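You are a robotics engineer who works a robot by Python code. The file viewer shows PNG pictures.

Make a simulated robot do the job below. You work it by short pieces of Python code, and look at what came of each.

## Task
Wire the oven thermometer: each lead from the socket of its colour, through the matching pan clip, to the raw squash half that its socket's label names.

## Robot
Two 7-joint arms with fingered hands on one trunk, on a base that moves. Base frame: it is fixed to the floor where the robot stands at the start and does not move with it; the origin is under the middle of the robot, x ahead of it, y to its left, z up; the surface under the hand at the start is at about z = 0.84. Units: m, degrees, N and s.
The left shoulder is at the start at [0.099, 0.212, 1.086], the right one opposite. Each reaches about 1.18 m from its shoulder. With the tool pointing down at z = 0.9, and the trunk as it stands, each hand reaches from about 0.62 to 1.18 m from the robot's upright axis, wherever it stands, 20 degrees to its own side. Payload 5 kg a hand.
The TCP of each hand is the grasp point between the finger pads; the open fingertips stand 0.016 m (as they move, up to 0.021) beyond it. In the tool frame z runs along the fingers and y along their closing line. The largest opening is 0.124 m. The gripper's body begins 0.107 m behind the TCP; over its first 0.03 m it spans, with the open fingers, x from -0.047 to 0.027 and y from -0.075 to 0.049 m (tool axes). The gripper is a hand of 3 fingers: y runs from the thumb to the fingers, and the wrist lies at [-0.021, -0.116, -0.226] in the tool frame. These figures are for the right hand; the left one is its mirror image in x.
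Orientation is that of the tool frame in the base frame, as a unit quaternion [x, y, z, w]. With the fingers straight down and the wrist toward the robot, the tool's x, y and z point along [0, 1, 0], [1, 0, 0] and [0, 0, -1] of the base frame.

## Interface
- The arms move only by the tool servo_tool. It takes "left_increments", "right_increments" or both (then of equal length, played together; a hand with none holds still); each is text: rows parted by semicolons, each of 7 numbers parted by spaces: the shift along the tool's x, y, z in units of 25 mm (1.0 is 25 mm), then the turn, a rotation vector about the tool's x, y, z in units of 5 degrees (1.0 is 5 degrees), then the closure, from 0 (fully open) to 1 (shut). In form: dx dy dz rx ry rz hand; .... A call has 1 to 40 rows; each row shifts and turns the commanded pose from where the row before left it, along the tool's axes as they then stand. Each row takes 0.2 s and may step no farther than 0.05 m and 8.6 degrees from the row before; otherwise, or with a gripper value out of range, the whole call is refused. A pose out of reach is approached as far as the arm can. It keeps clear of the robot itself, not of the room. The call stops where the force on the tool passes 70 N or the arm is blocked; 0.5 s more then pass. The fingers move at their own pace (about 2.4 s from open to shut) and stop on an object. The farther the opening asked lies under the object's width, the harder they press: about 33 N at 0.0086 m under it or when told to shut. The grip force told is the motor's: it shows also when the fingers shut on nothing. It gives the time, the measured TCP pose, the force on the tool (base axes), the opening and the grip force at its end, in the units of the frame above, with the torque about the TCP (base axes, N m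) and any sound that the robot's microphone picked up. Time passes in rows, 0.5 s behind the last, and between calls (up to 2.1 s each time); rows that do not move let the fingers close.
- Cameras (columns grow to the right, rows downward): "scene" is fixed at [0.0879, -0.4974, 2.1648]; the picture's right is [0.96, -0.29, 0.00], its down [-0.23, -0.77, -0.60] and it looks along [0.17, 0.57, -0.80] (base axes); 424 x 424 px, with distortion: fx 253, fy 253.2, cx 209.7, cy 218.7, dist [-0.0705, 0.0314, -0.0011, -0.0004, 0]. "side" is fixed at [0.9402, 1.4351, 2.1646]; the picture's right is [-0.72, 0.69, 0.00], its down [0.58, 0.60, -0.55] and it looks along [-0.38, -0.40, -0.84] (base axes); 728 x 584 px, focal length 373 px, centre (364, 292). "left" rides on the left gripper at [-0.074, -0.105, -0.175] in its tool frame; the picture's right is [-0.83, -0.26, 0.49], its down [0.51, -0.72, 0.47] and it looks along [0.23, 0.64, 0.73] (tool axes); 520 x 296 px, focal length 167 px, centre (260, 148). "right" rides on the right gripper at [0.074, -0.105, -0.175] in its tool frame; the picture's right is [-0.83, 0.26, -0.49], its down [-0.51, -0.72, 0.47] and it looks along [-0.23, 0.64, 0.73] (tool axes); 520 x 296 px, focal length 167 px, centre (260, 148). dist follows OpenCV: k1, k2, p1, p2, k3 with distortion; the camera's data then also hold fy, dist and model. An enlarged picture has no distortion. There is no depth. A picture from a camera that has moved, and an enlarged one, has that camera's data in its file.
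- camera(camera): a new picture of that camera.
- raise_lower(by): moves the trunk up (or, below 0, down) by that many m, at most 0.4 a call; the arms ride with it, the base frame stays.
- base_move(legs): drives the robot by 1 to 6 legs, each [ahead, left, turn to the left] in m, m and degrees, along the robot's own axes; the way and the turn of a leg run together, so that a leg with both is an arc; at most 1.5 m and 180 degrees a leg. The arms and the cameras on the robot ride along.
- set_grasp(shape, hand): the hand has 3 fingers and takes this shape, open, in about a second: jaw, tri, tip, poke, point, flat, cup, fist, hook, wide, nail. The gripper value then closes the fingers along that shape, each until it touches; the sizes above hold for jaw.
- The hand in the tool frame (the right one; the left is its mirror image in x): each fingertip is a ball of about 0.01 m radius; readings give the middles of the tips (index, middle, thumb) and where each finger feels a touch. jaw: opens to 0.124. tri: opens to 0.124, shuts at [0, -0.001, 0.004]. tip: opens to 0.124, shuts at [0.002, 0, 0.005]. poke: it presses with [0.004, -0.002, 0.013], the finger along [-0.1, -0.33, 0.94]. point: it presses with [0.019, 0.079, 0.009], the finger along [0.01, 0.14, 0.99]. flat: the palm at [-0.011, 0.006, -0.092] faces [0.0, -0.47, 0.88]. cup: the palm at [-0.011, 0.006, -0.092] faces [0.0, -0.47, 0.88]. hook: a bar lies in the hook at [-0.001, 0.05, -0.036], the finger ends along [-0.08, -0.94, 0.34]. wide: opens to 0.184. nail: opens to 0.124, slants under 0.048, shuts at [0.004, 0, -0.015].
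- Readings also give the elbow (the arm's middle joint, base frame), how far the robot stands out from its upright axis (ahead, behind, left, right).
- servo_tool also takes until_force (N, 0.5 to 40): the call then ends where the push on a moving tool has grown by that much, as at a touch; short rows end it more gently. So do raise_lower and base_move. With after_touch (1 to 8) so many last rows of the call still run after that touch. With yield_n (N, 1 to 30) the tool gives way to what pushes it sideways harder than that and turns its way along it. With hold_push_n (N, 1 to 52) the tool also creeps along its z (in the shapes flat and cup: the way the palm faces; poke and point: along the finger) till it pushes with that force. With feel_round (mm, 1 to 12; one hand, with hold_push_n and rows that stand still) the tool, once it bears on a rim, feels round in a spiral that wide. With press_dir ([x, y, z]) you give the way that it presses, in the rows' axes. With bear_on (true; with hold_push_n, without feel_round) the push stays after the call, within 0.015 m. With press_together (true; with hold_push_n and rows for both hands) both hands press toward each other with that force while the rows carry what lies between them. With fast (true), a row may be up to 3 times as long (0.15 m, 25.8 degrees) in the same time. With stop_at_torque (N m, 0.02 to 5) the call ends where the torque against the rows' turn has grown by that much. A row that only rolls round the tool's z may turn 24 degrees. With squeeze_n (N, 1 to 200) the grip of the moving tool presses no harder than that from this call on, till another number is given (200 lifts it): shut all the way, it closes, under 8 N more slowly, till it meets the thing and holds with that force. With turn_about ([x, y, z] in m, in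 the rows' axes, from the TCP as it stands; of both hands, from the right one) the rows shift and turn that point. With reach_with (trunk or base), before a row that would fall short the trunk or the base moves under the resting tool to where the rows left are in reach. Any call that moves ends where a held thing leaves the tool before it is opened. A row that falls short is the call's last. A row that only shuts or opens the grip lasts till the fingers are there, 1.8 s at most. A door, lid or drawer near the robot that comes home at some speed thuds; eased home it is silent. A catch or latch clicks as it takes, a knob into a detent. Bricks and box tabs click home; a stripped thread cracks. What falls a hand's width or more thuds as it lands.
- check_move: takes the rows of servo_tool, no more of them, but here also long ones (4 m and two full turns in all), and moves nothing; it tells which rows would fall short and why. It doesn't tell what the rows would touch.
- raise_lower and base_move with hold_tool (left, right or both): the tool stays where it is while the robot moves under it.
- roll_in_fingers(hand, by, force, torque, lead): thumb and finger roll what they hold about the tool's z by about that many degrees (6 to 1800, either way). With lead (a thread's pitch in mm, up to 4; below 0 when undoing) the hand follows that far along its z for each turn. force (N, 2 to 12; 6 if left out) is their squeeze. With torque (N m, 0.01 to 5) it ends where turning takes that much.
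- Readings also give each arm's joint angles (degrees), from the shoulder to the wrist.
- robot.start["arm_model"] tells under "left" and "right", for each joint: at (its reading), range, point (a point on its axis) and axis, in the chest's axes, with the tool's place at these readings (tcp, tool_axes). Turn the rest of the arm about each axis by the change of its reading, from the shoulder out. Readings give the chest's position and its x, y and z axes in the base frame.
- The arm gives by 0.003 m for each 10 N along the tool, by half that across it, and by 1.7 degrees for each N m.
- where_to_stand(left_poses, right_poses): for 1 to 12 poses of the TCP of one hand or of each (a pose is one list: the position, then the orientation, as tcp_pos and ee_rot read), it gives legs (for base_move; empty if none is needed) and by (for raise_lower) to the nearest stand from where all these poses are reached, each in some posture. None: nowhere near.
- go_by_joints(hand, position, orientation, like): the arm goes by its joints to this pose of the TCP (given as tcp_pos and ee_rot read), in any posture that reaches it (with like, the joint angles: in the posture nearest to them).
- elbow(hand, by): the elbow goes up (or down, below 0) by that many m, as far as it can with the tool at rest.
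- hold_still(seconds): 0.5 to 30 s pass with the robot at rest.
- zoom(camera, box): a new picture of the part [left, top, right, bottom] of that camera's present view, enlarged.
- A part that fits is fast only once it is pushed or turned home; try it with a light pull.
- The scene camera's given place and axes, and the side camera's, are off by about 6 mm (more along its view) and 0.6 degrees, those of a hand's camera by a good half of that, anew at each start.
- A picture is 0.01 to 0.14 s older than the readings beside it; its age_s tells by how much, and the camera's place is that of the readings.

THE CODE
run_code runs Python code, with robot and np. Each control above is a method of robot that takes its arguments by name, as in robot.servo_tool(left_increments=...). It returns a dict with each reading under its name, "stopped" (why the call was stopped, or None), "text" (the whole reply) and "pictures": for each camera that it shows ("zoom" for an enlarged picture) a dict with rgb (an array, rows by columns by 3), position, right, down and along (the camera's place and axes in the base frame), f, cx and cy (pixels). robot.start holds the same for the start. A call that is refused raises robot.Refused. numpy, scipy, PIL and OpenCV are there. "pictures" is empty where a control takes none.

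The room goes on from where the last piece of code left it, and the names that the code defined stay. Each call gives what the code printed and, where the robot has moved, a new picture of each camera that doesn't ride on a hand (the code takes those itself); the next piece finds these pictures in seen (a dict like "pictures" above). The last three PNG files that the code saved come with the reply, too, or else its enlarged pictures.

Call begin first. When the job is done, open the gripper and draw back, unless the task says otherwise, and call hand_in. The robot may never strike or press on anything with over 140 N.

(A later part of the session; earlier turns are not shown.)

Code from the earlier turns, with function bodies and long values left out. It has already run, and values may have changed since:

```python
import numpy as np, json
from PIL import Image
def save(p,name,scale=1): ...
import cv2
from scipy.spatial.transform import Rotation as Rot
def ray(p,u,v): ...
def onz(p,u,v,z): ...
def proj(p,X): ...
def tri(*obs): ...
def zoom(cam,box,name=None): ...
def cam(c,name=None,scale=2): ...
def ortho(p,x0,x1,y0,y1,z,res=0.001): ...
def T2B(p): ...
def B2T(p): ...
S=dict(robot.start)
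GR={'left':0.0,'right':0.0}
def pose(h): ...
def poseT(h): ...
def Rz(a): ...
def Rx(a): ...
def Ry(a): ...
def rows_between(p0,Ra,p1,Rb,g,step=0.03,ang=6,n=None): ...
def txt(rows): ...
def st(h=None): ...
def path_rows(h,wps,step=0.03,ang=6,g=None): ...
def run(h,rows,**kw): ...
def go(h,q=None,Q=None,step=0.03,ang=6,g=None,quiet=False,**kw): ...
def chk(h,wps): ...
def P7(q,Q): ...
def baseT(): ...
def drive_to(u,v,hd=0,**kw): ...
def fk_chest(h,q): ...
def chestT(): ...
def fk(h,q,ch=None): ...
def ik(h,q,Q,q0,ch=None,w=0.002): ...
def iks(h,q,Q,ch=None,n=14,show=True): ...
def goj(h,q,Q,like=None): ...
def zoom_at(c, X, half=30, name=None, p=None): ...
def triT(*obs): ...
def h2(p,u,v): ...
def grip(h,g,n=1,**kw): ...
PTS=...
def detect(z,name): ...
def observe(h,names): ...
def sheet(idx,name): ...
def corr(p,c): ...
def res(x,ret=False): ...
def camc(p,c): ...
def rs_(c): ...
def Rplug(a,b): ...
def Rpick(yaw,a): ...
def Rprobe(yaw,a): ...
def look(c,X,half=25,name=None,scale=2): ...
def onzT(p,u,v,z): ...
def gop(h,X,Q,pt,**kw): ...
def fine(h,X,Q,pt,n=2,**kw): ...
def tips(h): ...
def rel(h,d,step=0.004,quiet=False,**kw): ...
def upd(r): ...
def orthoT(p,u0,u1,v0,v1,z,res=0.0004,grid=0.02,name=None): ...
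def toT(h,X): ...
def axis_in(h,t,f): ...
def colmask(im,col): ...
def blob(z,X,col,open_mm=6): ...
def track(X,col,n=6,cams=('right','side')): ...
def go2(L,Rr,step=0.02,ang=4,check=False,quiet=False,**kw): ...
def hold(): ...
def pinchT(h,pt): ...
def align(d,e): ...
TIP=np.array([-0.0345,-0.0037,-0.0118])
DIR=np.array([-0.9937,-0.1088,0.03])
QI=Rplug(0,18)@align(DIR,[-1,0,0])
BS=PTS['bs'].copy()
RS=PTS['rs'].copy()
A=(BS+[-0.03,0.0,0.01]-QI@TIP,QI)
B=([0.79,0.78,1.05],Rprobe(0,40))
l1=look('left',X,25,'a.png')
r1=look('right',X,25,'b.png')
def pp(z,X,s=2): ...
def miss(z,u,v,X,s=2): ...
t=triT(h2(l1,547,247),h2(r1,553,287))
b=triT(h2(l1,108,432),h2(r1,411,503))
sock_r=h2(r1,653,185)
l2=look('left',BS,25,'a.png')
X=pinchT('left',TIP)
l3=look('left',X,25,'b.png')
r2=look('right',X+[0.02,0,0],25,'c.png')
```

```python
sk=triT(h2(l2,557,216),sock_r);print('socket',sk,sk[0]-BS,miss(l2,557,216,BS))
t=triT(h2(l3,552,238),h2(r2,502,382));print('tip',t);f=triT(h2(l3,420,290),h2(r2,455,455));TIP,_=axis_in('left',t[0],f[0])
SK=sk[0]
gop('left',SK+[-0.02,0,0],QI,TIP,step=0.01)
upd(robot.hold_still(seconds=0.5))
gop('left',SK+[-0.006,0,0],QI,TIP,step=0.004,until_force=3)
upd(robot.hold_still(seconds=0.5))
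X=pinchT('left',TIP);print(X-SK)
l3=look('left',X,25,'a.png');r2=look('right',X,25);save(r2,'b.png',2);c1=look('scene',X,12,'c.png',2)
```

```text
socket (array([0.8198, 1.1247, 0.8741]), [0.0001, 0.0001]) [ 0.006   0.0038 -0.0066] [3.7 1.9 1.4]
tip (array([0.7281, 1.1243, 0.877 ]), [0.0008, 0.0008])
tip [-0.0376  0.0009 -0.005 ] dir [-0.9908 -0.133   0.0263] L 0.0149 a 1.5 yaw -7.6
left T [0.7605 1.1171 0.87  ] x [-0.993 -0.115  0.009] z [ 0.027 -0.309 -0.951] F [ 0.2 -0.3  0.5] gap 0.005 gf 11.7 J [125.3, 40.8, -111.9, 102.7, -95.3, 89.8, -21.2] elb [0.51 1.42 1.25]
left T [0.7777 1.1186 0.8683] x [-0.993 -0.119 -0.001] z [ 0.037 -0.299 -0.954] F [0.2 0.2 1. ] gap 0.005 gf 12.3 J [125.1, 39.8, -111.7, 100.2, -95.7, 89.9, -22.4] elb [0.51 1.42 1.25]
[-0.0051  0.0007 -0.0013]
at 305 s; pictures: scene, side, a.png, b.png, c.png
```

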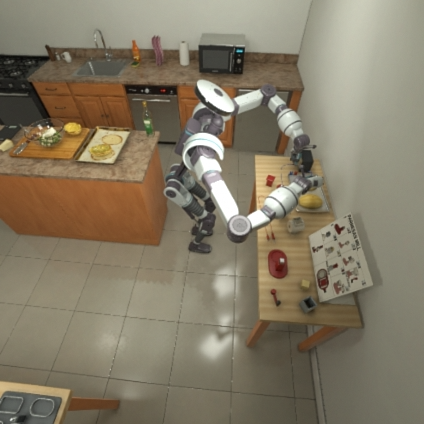

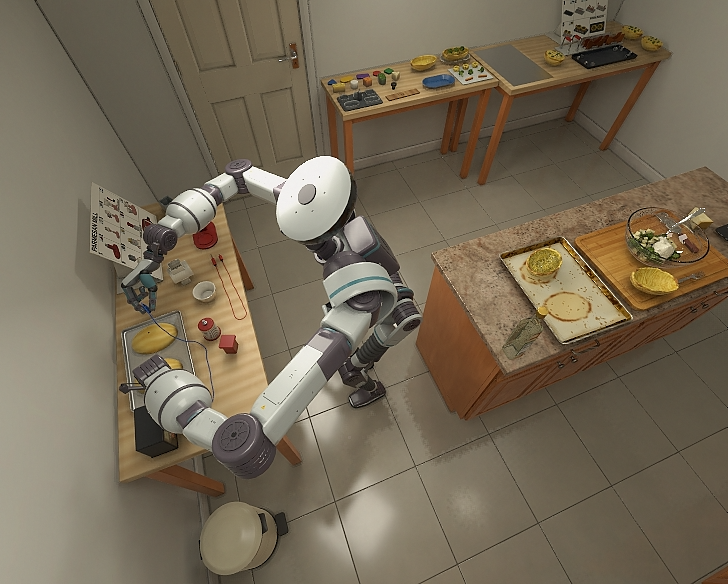

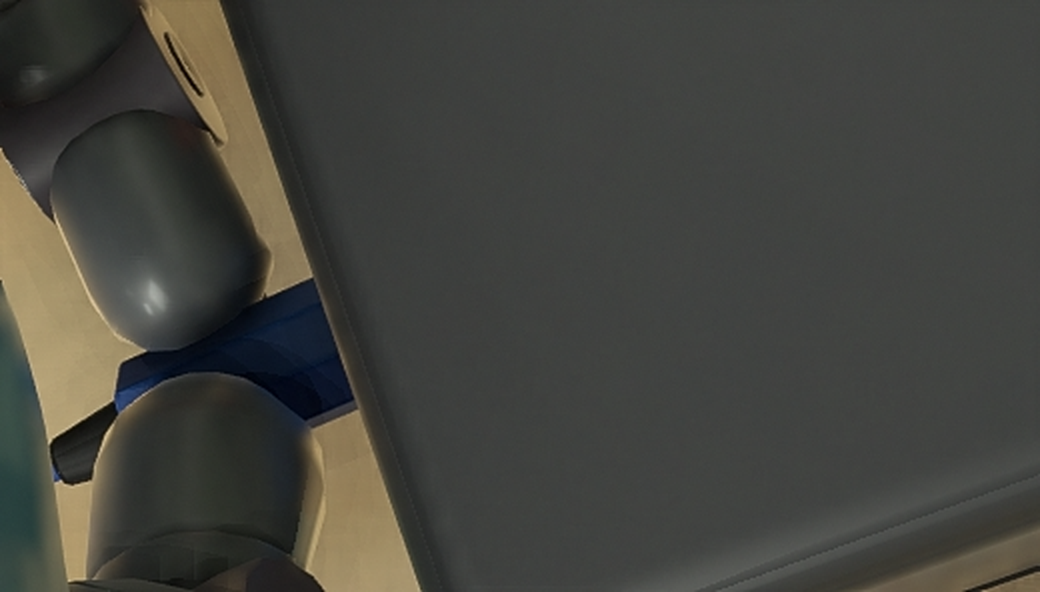

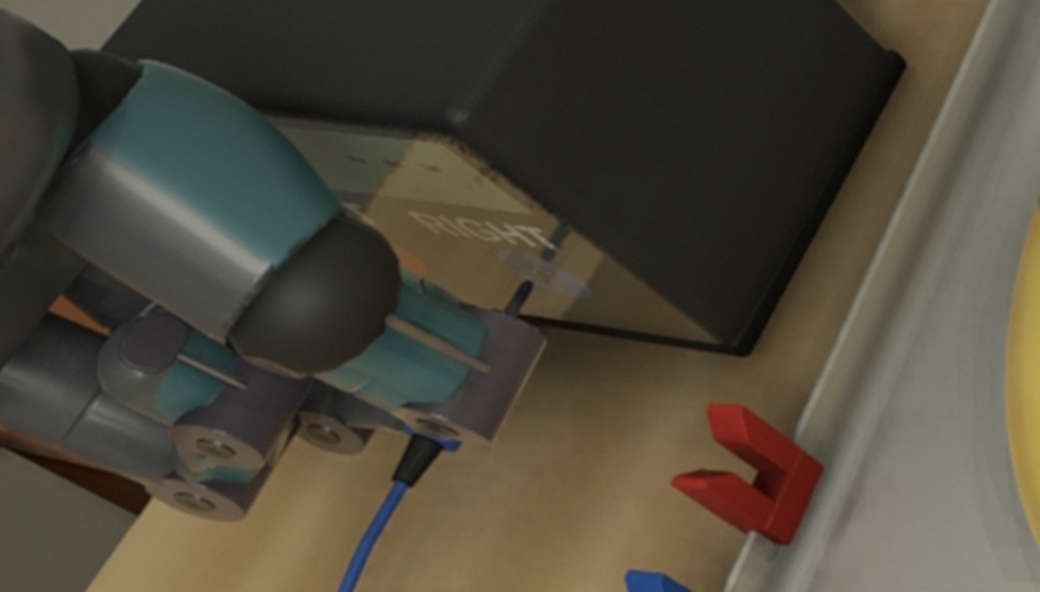

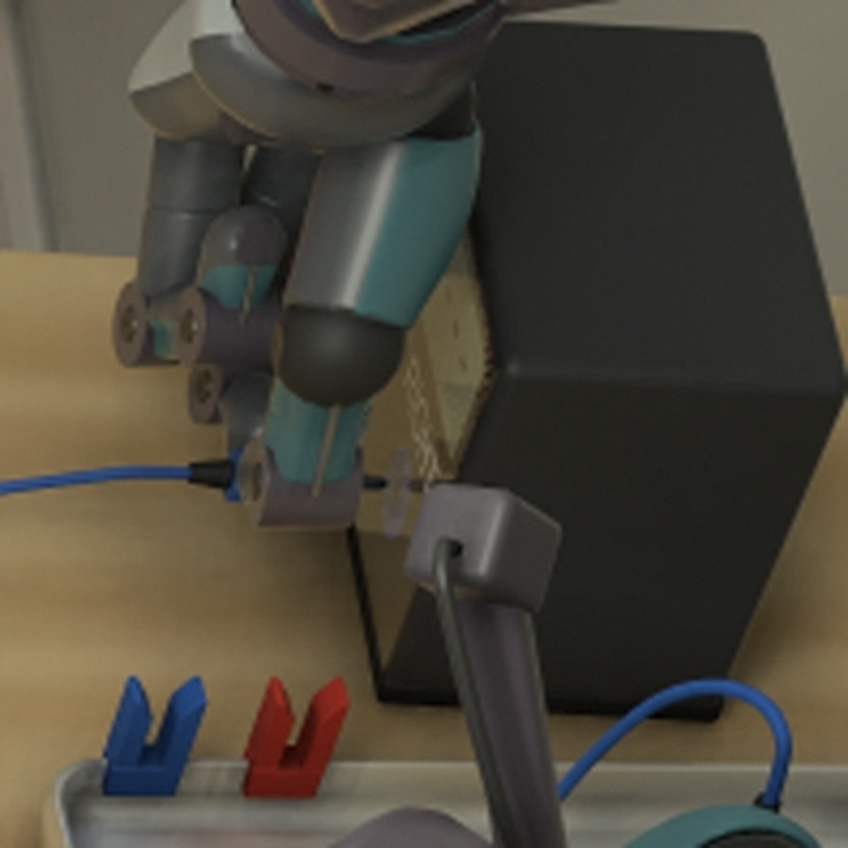

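```python
def crop(z,X,name,hw=60,k=8,marks=()):
    u,v=proj(z,T2B(X));im=np.asarray(z['rgb']).astype('uint8')
    u0,v0=int(round(u))-hw,int(round(v))-hw*3//4
    M=np.array([[k,0,-k*u0],[0,k,-k*v0]],float);t=cv2.warpAffine(im,M,(2*hw*k,hw*k*3//2),flags=cv2.INTER_CUBIC)
    t=t.astype(float);lo,hi=np.percentile(t,0.5),np.percentile(t,99.8);t=np.clip((t-lo)/(hi-lo)*255,0,255).astype('uint8')
    Image.fromarray(t).save(name)
    q=dict(z);q['f']=z['f']*k;q['fy']=q['f'];q['cx']=(z['cx']-u0)*k;q['cy']=(z['cy']-v0)*k;q['rgb']=t
    return q
def nudge(h,d,rv=None,n=None,quiet=True,**kw):
    # pure increment of the commanded pose, table frame
    p,R=poseT(h);d=np.array(d,float)
    if n is None: n=max(1,int(np.ceil(np.linalg.norm(d)/0.003)))
    Q=R if rv is None else Rot.from_rotvec(np.radians(rv)).as_matrix()@R
    r=run(h,rows_between(p,R,p+d,Q,GR[h],n=n),**kw)
    p2,_=poseT(h);print(h,'moved',((p2-p)*1000).round(1),'F',B2T(S[h+'_force']).round(1),'gap',S[h+'_finger_gap'],[ (k,v) for k,v in r.items() if 'sound' in k or 'heard' in k])
    return r
nudge('left',[0.002,0,-0.0028]);upd(robot.hold_still(seconds=0.5))
X=pinchT('left',TIP);print(X-SK)
rc=crop(look('right',X,25),X,'a.png');cc=crop(look('scene',X,12),X+[0,0.006,0.004],'b.png')
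```

```text
left moved [ 2.1 -0.1 -0.9] F [ 0.3 -0.7  0.6] gap 0.005 []
[-0.003   0.0007 -0.0023]
at 307 s; pictures: scene, side, a.png, b.png
```

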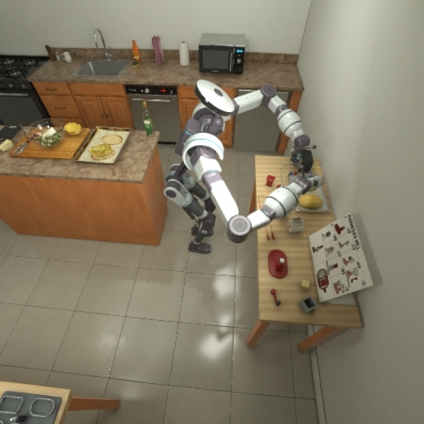

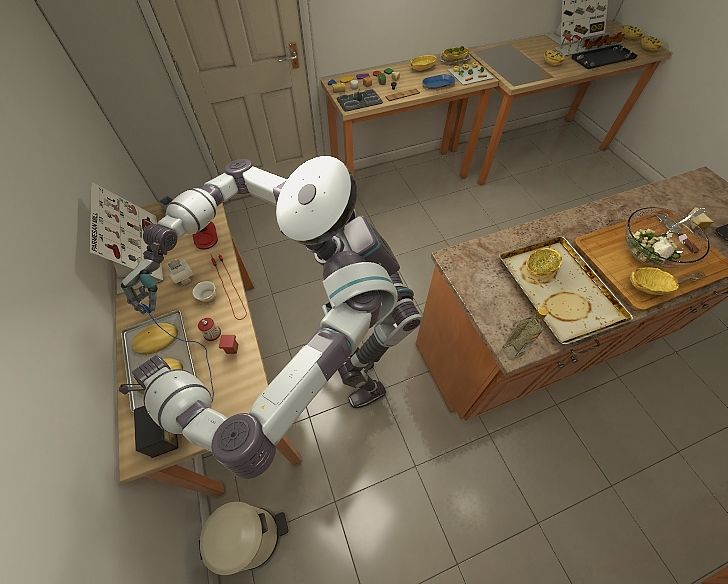

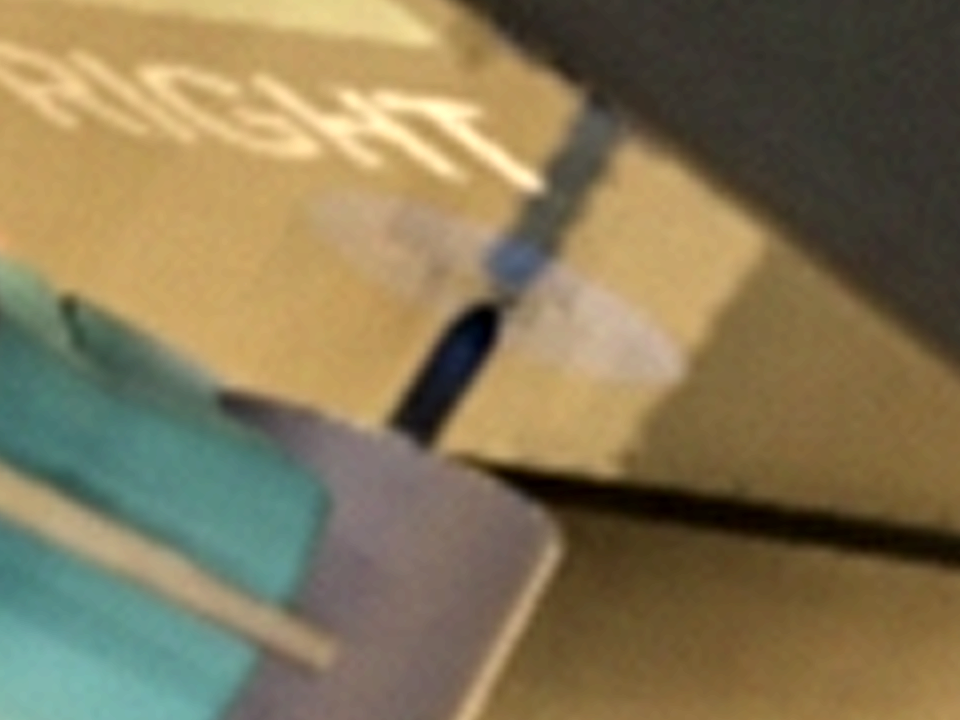

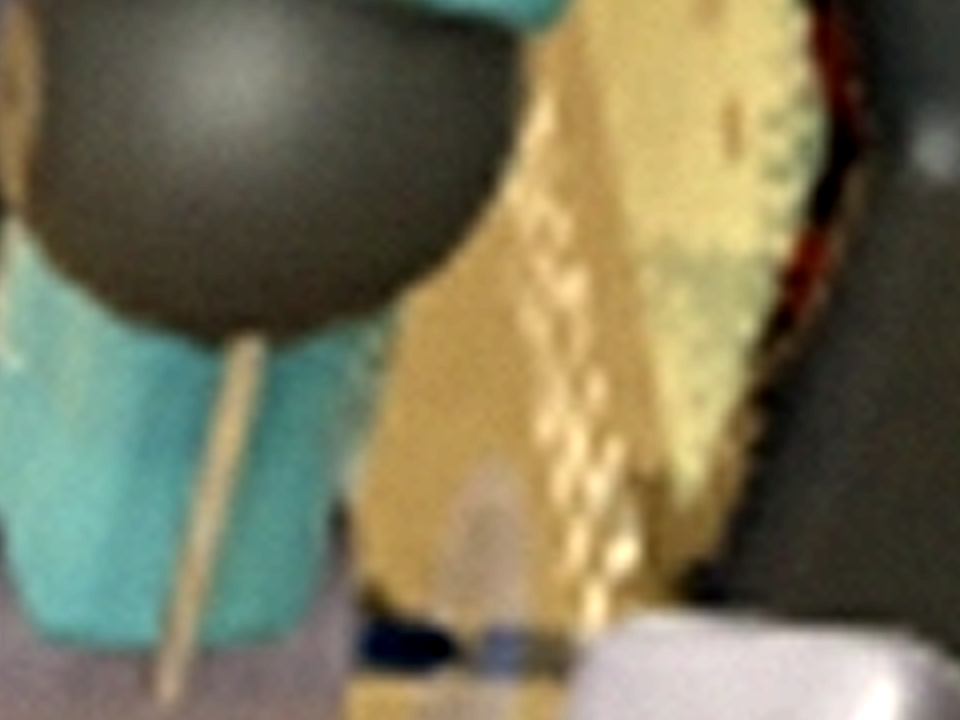

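```python
p_start=poseT('left')[0].copy()
r=nudge('left',[0.009,0,0],n=9,until_force=5)
print([l for l in r['text'].split('\n') if not l.startswith(('left_','right_','chest','stands','trunk','robot'))])
hold()
X=pinchT('left',TIP)
r2=look('right',SK,25,'a.png');rc=crop(r2,SK,'b.png');l3=look('left',X+[-0.03,0,0],25,'c.png')
```

```text
left moved [7.8 0.3 0.9] F [-2.6 -1.2 -0.3] gap 0.0051 []
['clock: 308.6', "left joints allow a turn about the tool's z of: [130.0, -220.0]"]
left 12.0 0.0051 [[-0.006, 0.0122, -0.0148], [0.0128, -0.0034, -0.0708], [-0.0022, -0.0138, -0.016]] [[-0.0032, 0.0053, -0.0103], None, [-0.005, -0.0072, -0.0092]]
right 10.2 0.0119 [[0.0033, 0.0139, 0.005], [-0.0132, -0.002, -0.0704], [0.0011, -0.0153, 0.0035]] [[0.0024, 0.007, 0.0044], None, [0.0011, -0.0059, 0.0027]]
at 309 s; pictures: scene, side, a.png, b.png, c.png
```

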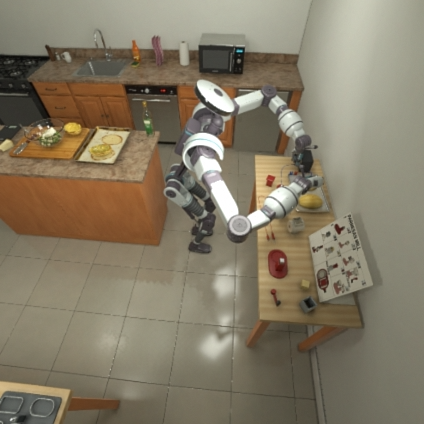

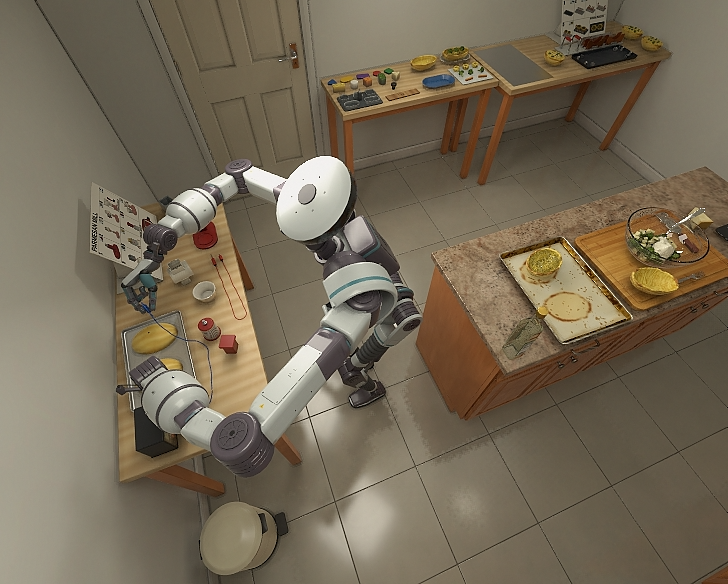

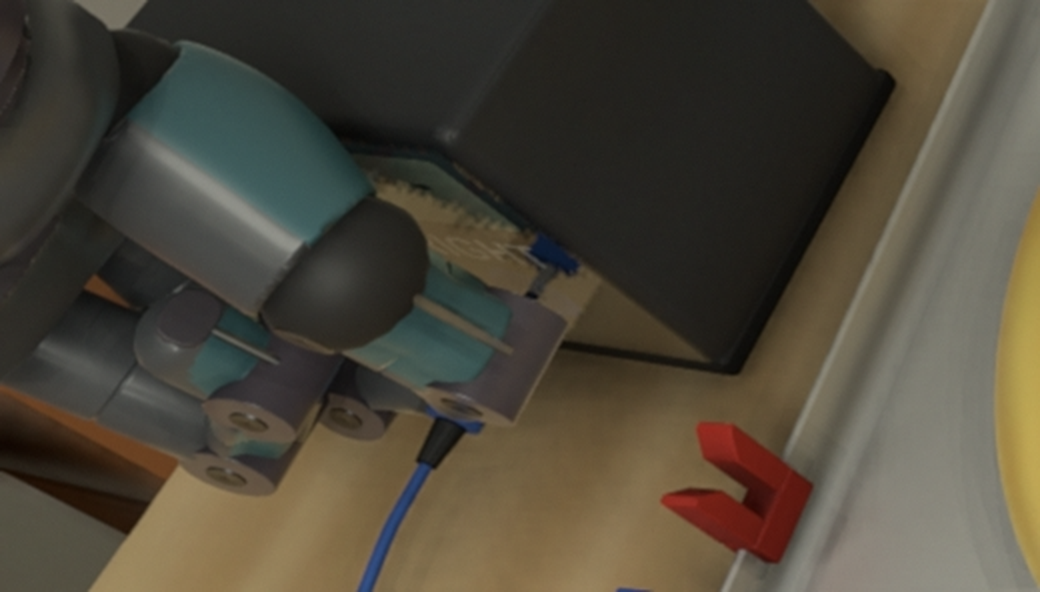

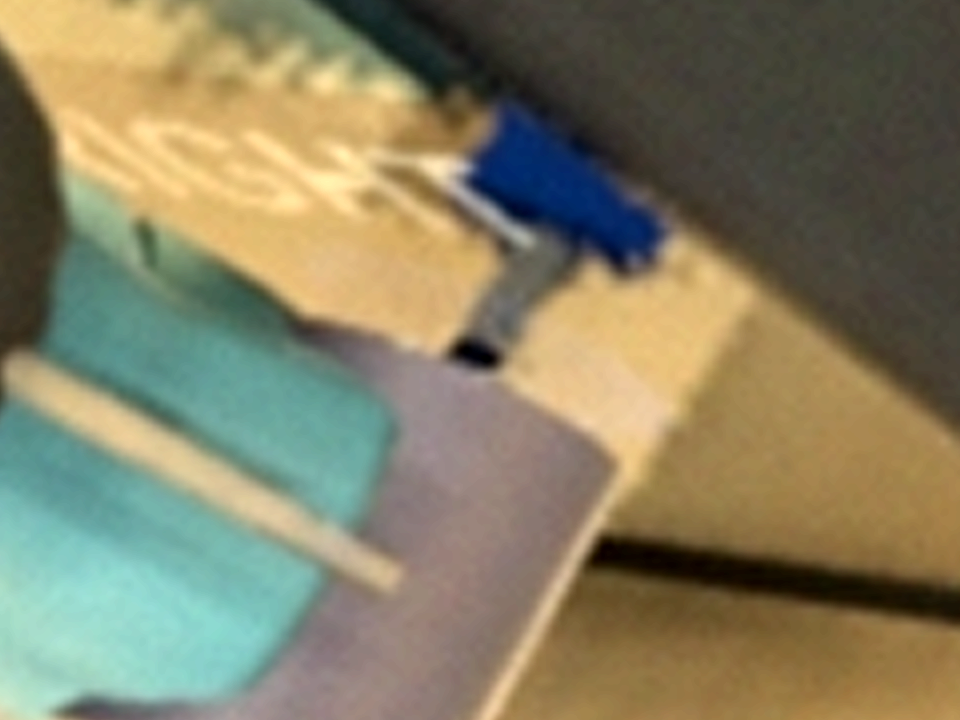

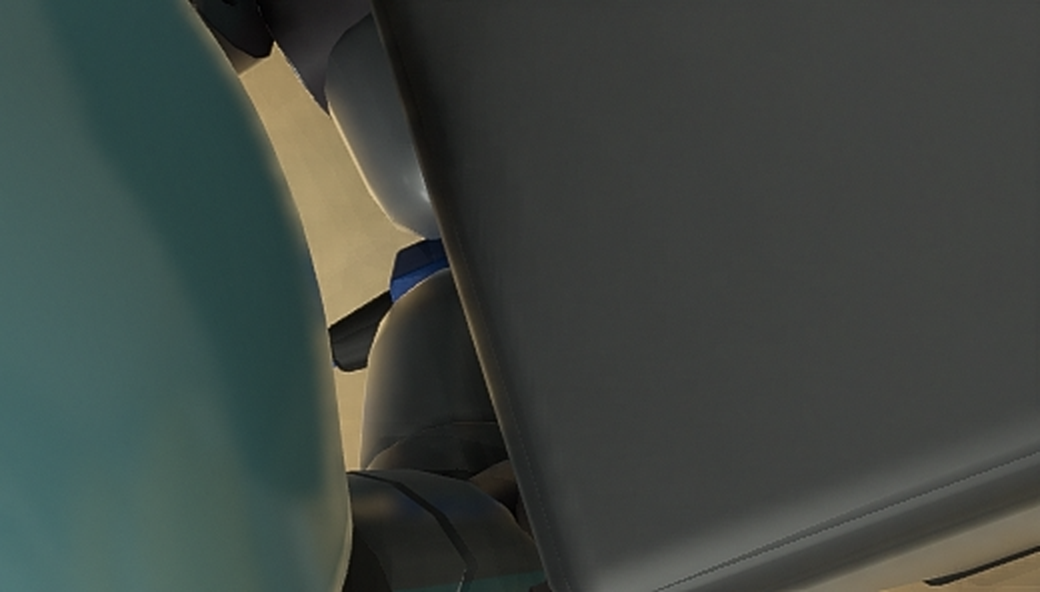

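```python
def extra(r): print([l for l in r['text'].split('\n') if not l.startswith(('left_','right_','chest','stands','trunk','robot','left joints','right joints'))])
r=nudge('left',[0.011,0,0],n=11,until_force=7);extra(r)
hold();print(S['left_torque'],poseT('left')[0]-p_start)
r2=look('right',SK,25,'a.png');rc=crop(r2,SK,'b.png');c1=look('scene',SK,12,'c.png',2)
```

```text
STOPPED stopped in row 10 (left hand): the force on the tool changed by as much as was asked; the commanded pose now lies on the row's line, as far along as the tool got
left moved [ 5.2 -0.3 -0.8] F [-0.2 -1.5  2.3] gap 0.0055 []
['clock: 311.2', "stopped in row 10 (left hand): the force on the tool changed by as much as was asked; the commanded pose now lies on the row's line, as far along as the tool got"]
left 11.4 0.0055 [[-0.0056, 0.0118, -0.0141], [0.0128, -0.0034, -0.0708], [-0.0018, -0.0129, -0.0169]] [[-0.0015, 0.0059, -0.0083], None, [-0.0016, -0.0075, -0.0064]]
right 9.9 0.0119 [[0.0033, 0.0139, 0.005], [-0.0132, -0.002, -0.0704], [0.0011, -0.0153, 0.0035]] [[0.0017, 0.0072, 0.004], None, [0.0016, -0.0064, 0.0028]]
[0.02, 0.02, -0.05] [ 0.013  -0.      0.0001]
at 311 s; pictures: scene, side, a.png, b.png, c.png
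```

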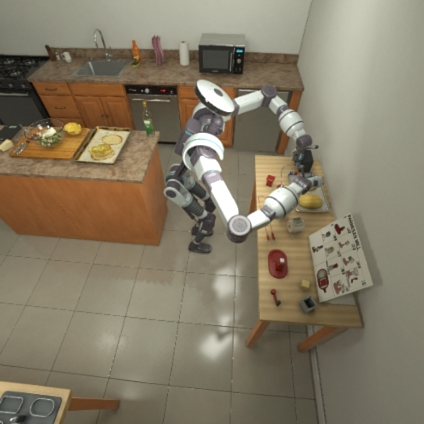

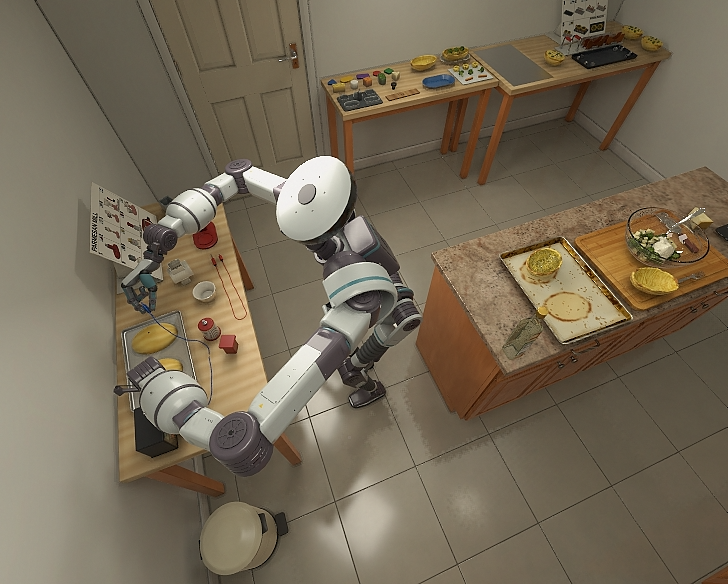

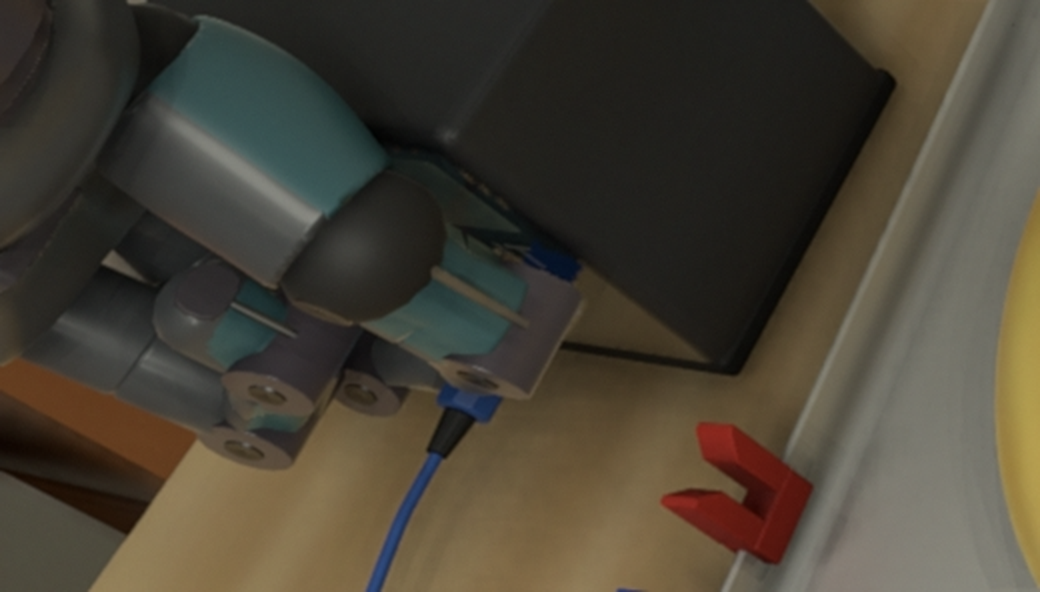

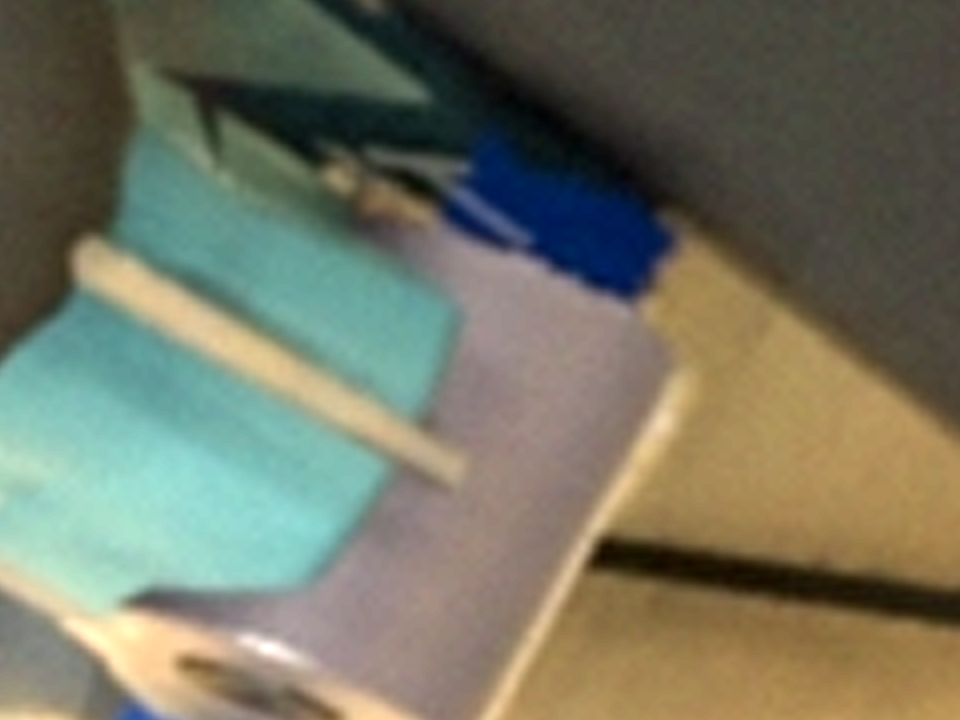

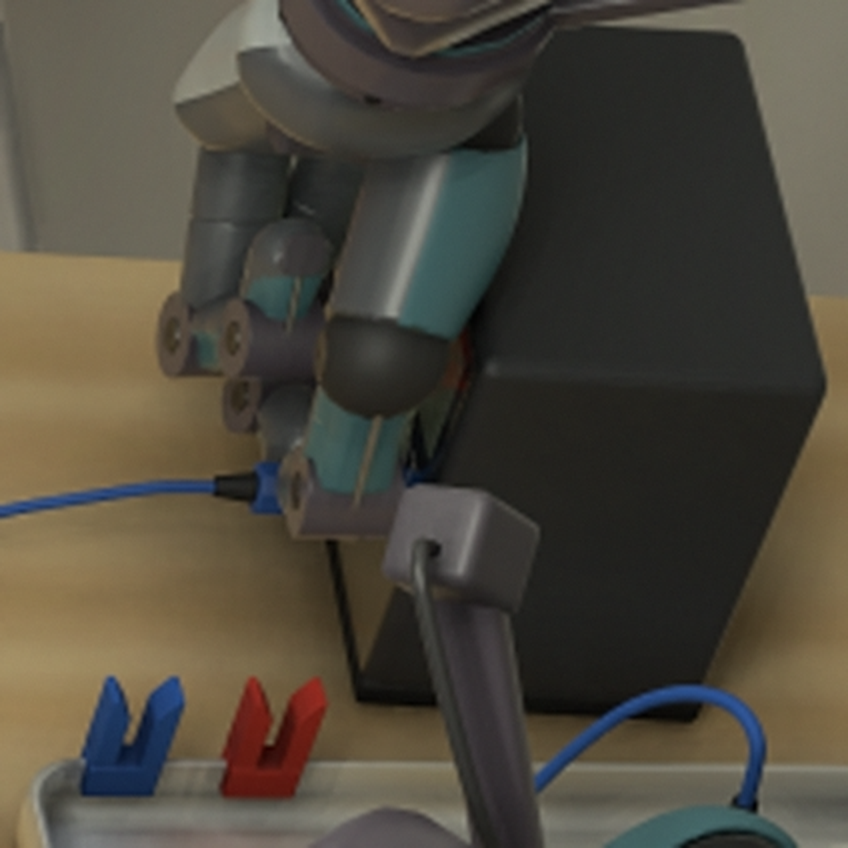

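```python
r=grip('left',0.85,3);extra(r);st('left')
r=nudge('left',[-0.020,0,0],n=7);upd(robot.hold_still(seconds=0.5))
print(S['left_fingertips'],tips('left'))
r2=look('right',SK,25,'a.png');l3=look('left',SK+[-0.035,0,0],25,'b.png');c1=look('scene',SK,12,'c.png',2)
```

```text
['clock: 312.7']
left T [0.7937 1.1189 0.8679] x [-0.993 -0.117 -0.003] z [ 0.038 -0.297 -0.954] F [-0.2  1.1  0.4] gap 0.0186 gf 0.0 J [124.5, 38.7, -111.3, 97.3, -95.8, 89.8, -24.2] elb [0.52 1.41 1.25]
left moved [-19.    0.9  -0.6] F [-1.1  0.3 -0.2] gap 0.0186 []
[[-0.0051, 0.0202, -0.014], [0.0127, -0.005, -0.0568], [-0.0022, -0.0197, -0.0164]] [[0.7771 1.1438 0.8747]
 [0.7606 1.1305 0.9231]
 [0.7786 1.1063 0.8889]]
at 315 s; pictures: scene, side, a.png, b.png, c.png
```

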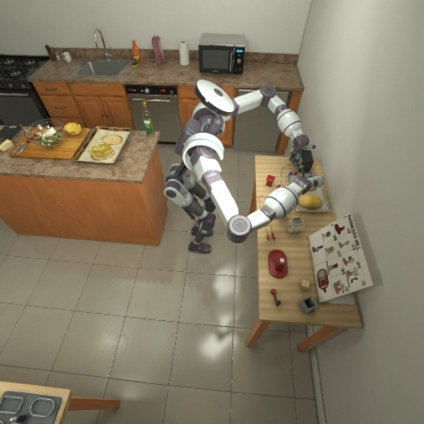

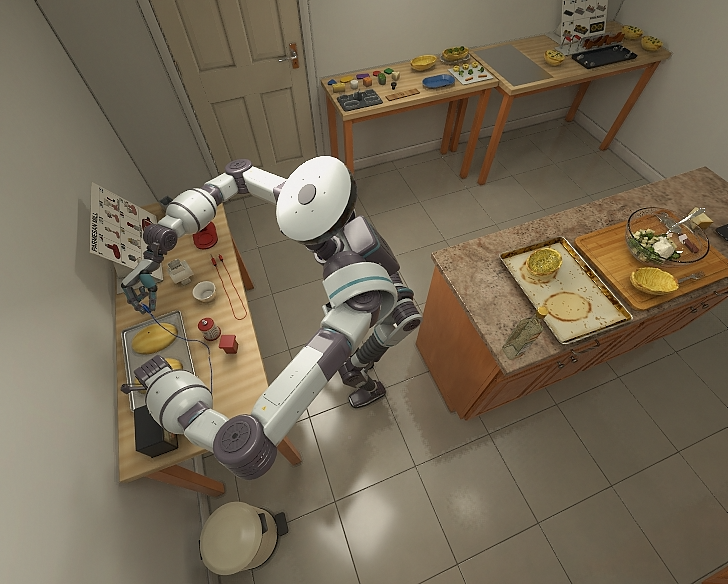

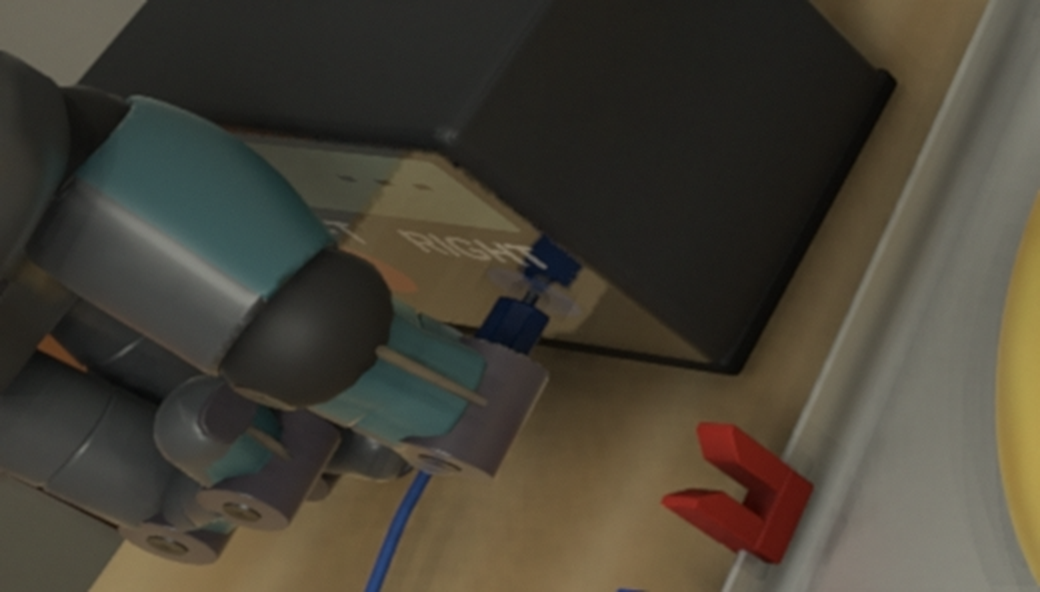

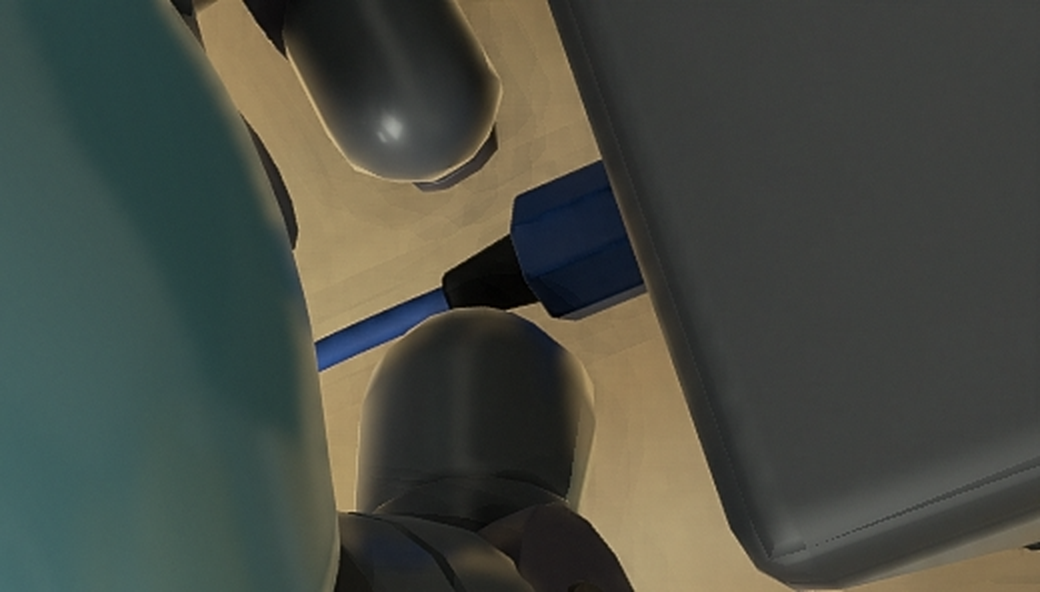

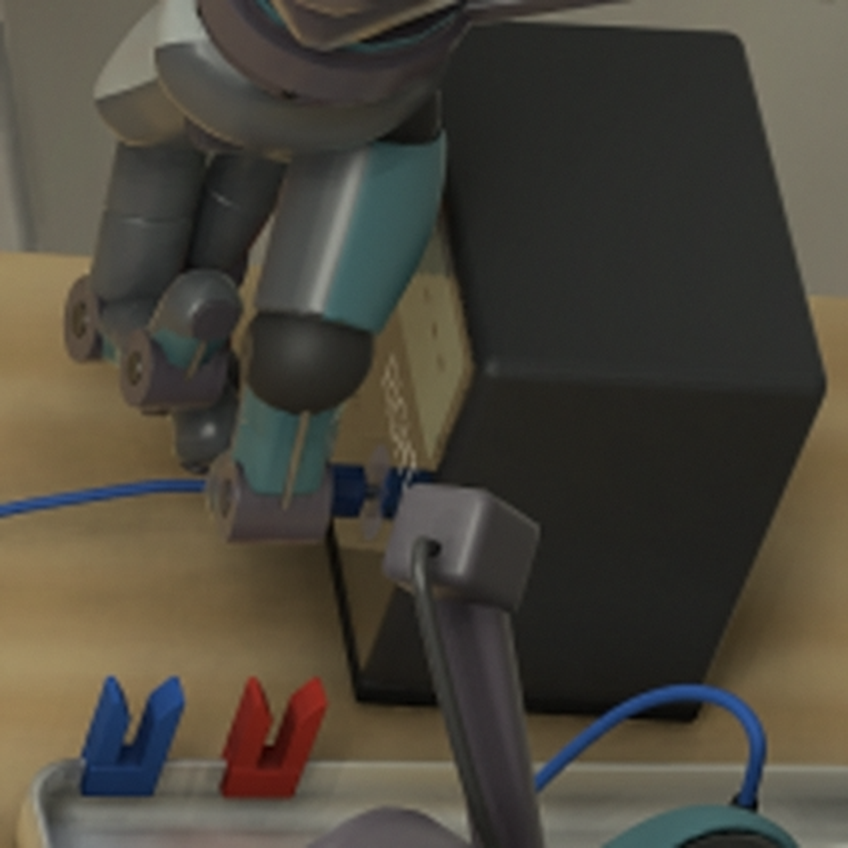

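```python
p,R=poseT('left')
r=nudge('left',R@np.array([0,-0.001,0.006])+[-0.001,0,0],n=3);upd(robot.hold_still(seconds=0.5))
r=grip('left',1.0,4,squeeze_n=10);extra(r);hold();st('left')
r2=look('right',SK,25,'a.png');l3=look('left',SK+[-0.035,0,0],25,'b.png')
```

```text
left moved [-0.7 -3.3 -6.8] F [-0.1 -0.4  0.1] gap 0.0186 []
['clock: 318.3']
left 9.6 0.0003 [[-0.0058, 0.0085, -0.0138], [0.0127, -0.0053, -0.0661], [-0.0024, -0.0129, -0.017]] [[-0.0063, 0.0022, -0.0141], None, [-0.0046, -0.0052, -0.015]]
right 9.7 0.0119 [[0.0033, 0.0139, 0.005], [-0.0132, -0.002, -0.0704], [0.0011, -0.0153, 0.0035]] [[0.0014, 0.0066, 0.0047], None, [0.001, -0.0065, 0.0031]]
left T [0.7739 1.1167 0.8608] x [-0.993 -0.117 -0.003] z [ 0.038 -0.297 -0.954] F [-0.8  0.5 -0.1] gap 0.0003 gf 9.6 J [124.1, 39.8, -111.4, 100.5, -96.5, 89.8, -21.8] elb [0.52 1.42 1.25]
at 318 s; pictures: scene, side, a.png, b.png
```

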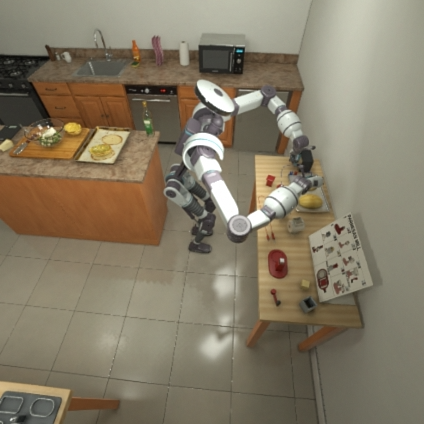

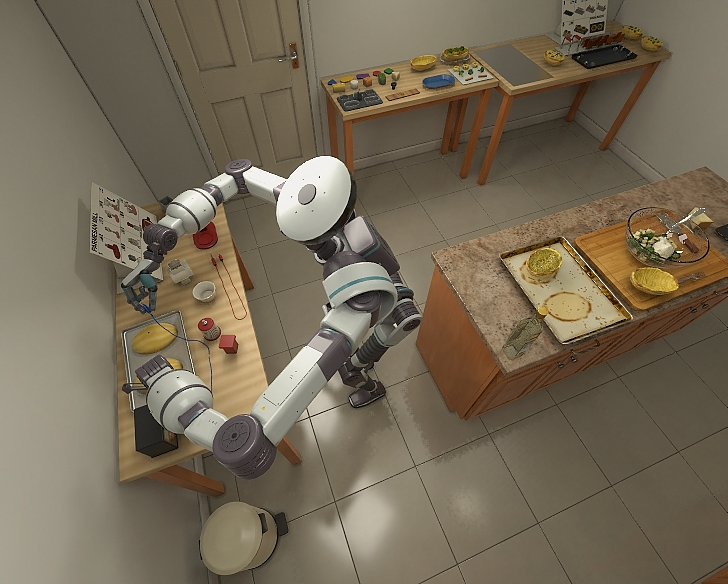

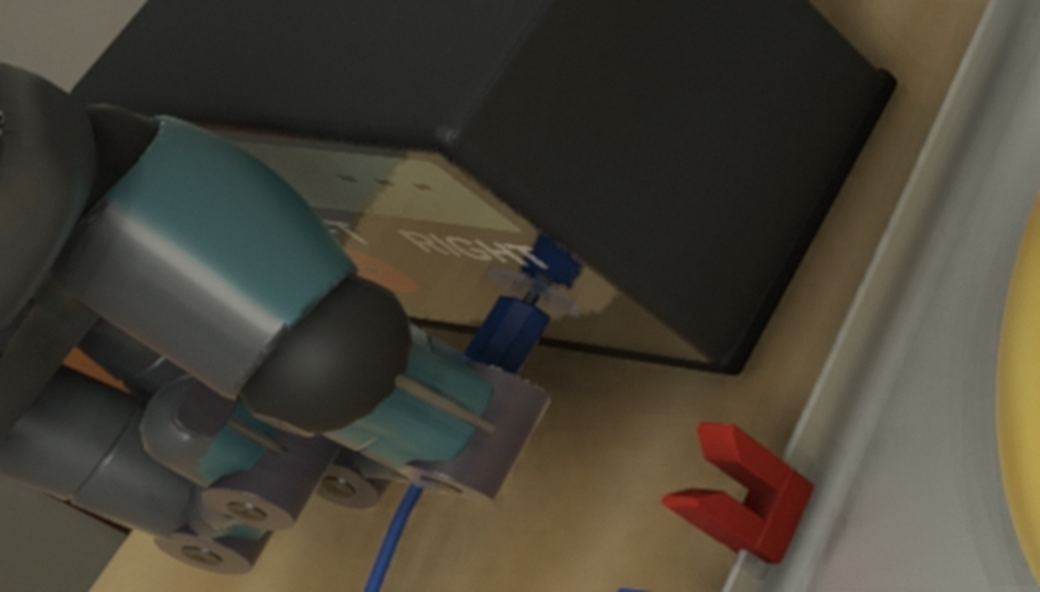

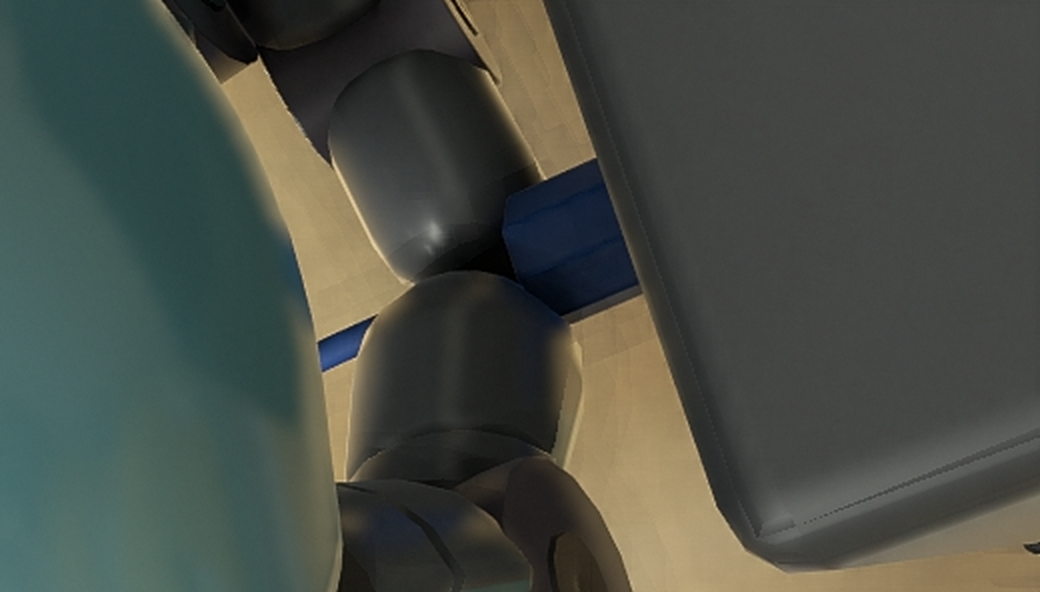

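```python
r=grip('left',1.0,2,squeeze_n=18)
r=nudge('left',[0.011,0,0],n=11,until_force=14);extra(r);hold()
r2=look('right',SK,25,'a.png');rc=crop(r2,SK,'b.png');c1=look('scene',SK,12,'c.png',2)
```

```text
left moved [8.2 0.1 3.4] F [-12.6   0.    2.4] gap 0.0002 []
['clock: 321.6']
left 6.0 0.0002 [[-0.0075, 0.0077, -0.0139], [0.0129, -0.0038, -0.0624], [-0.0007, -0.0112, -0.017]] [[-0.0112, 0.0018, -0.0123], None, [-0.0023, -0.0033, -0.0116]]
right 9.6 0.0119 [[0.0033, 0.0139, 0.005], [-0.0132, -0.002, -0.0704], [0.0011, -0.0153, 0.0035]] [[0.0013, 0.0065, 0.0044], None, [0.0019, -0.0056, 0.0028]]
at 322 s; pictures: scene, side, a.png, b.png, c.png
```

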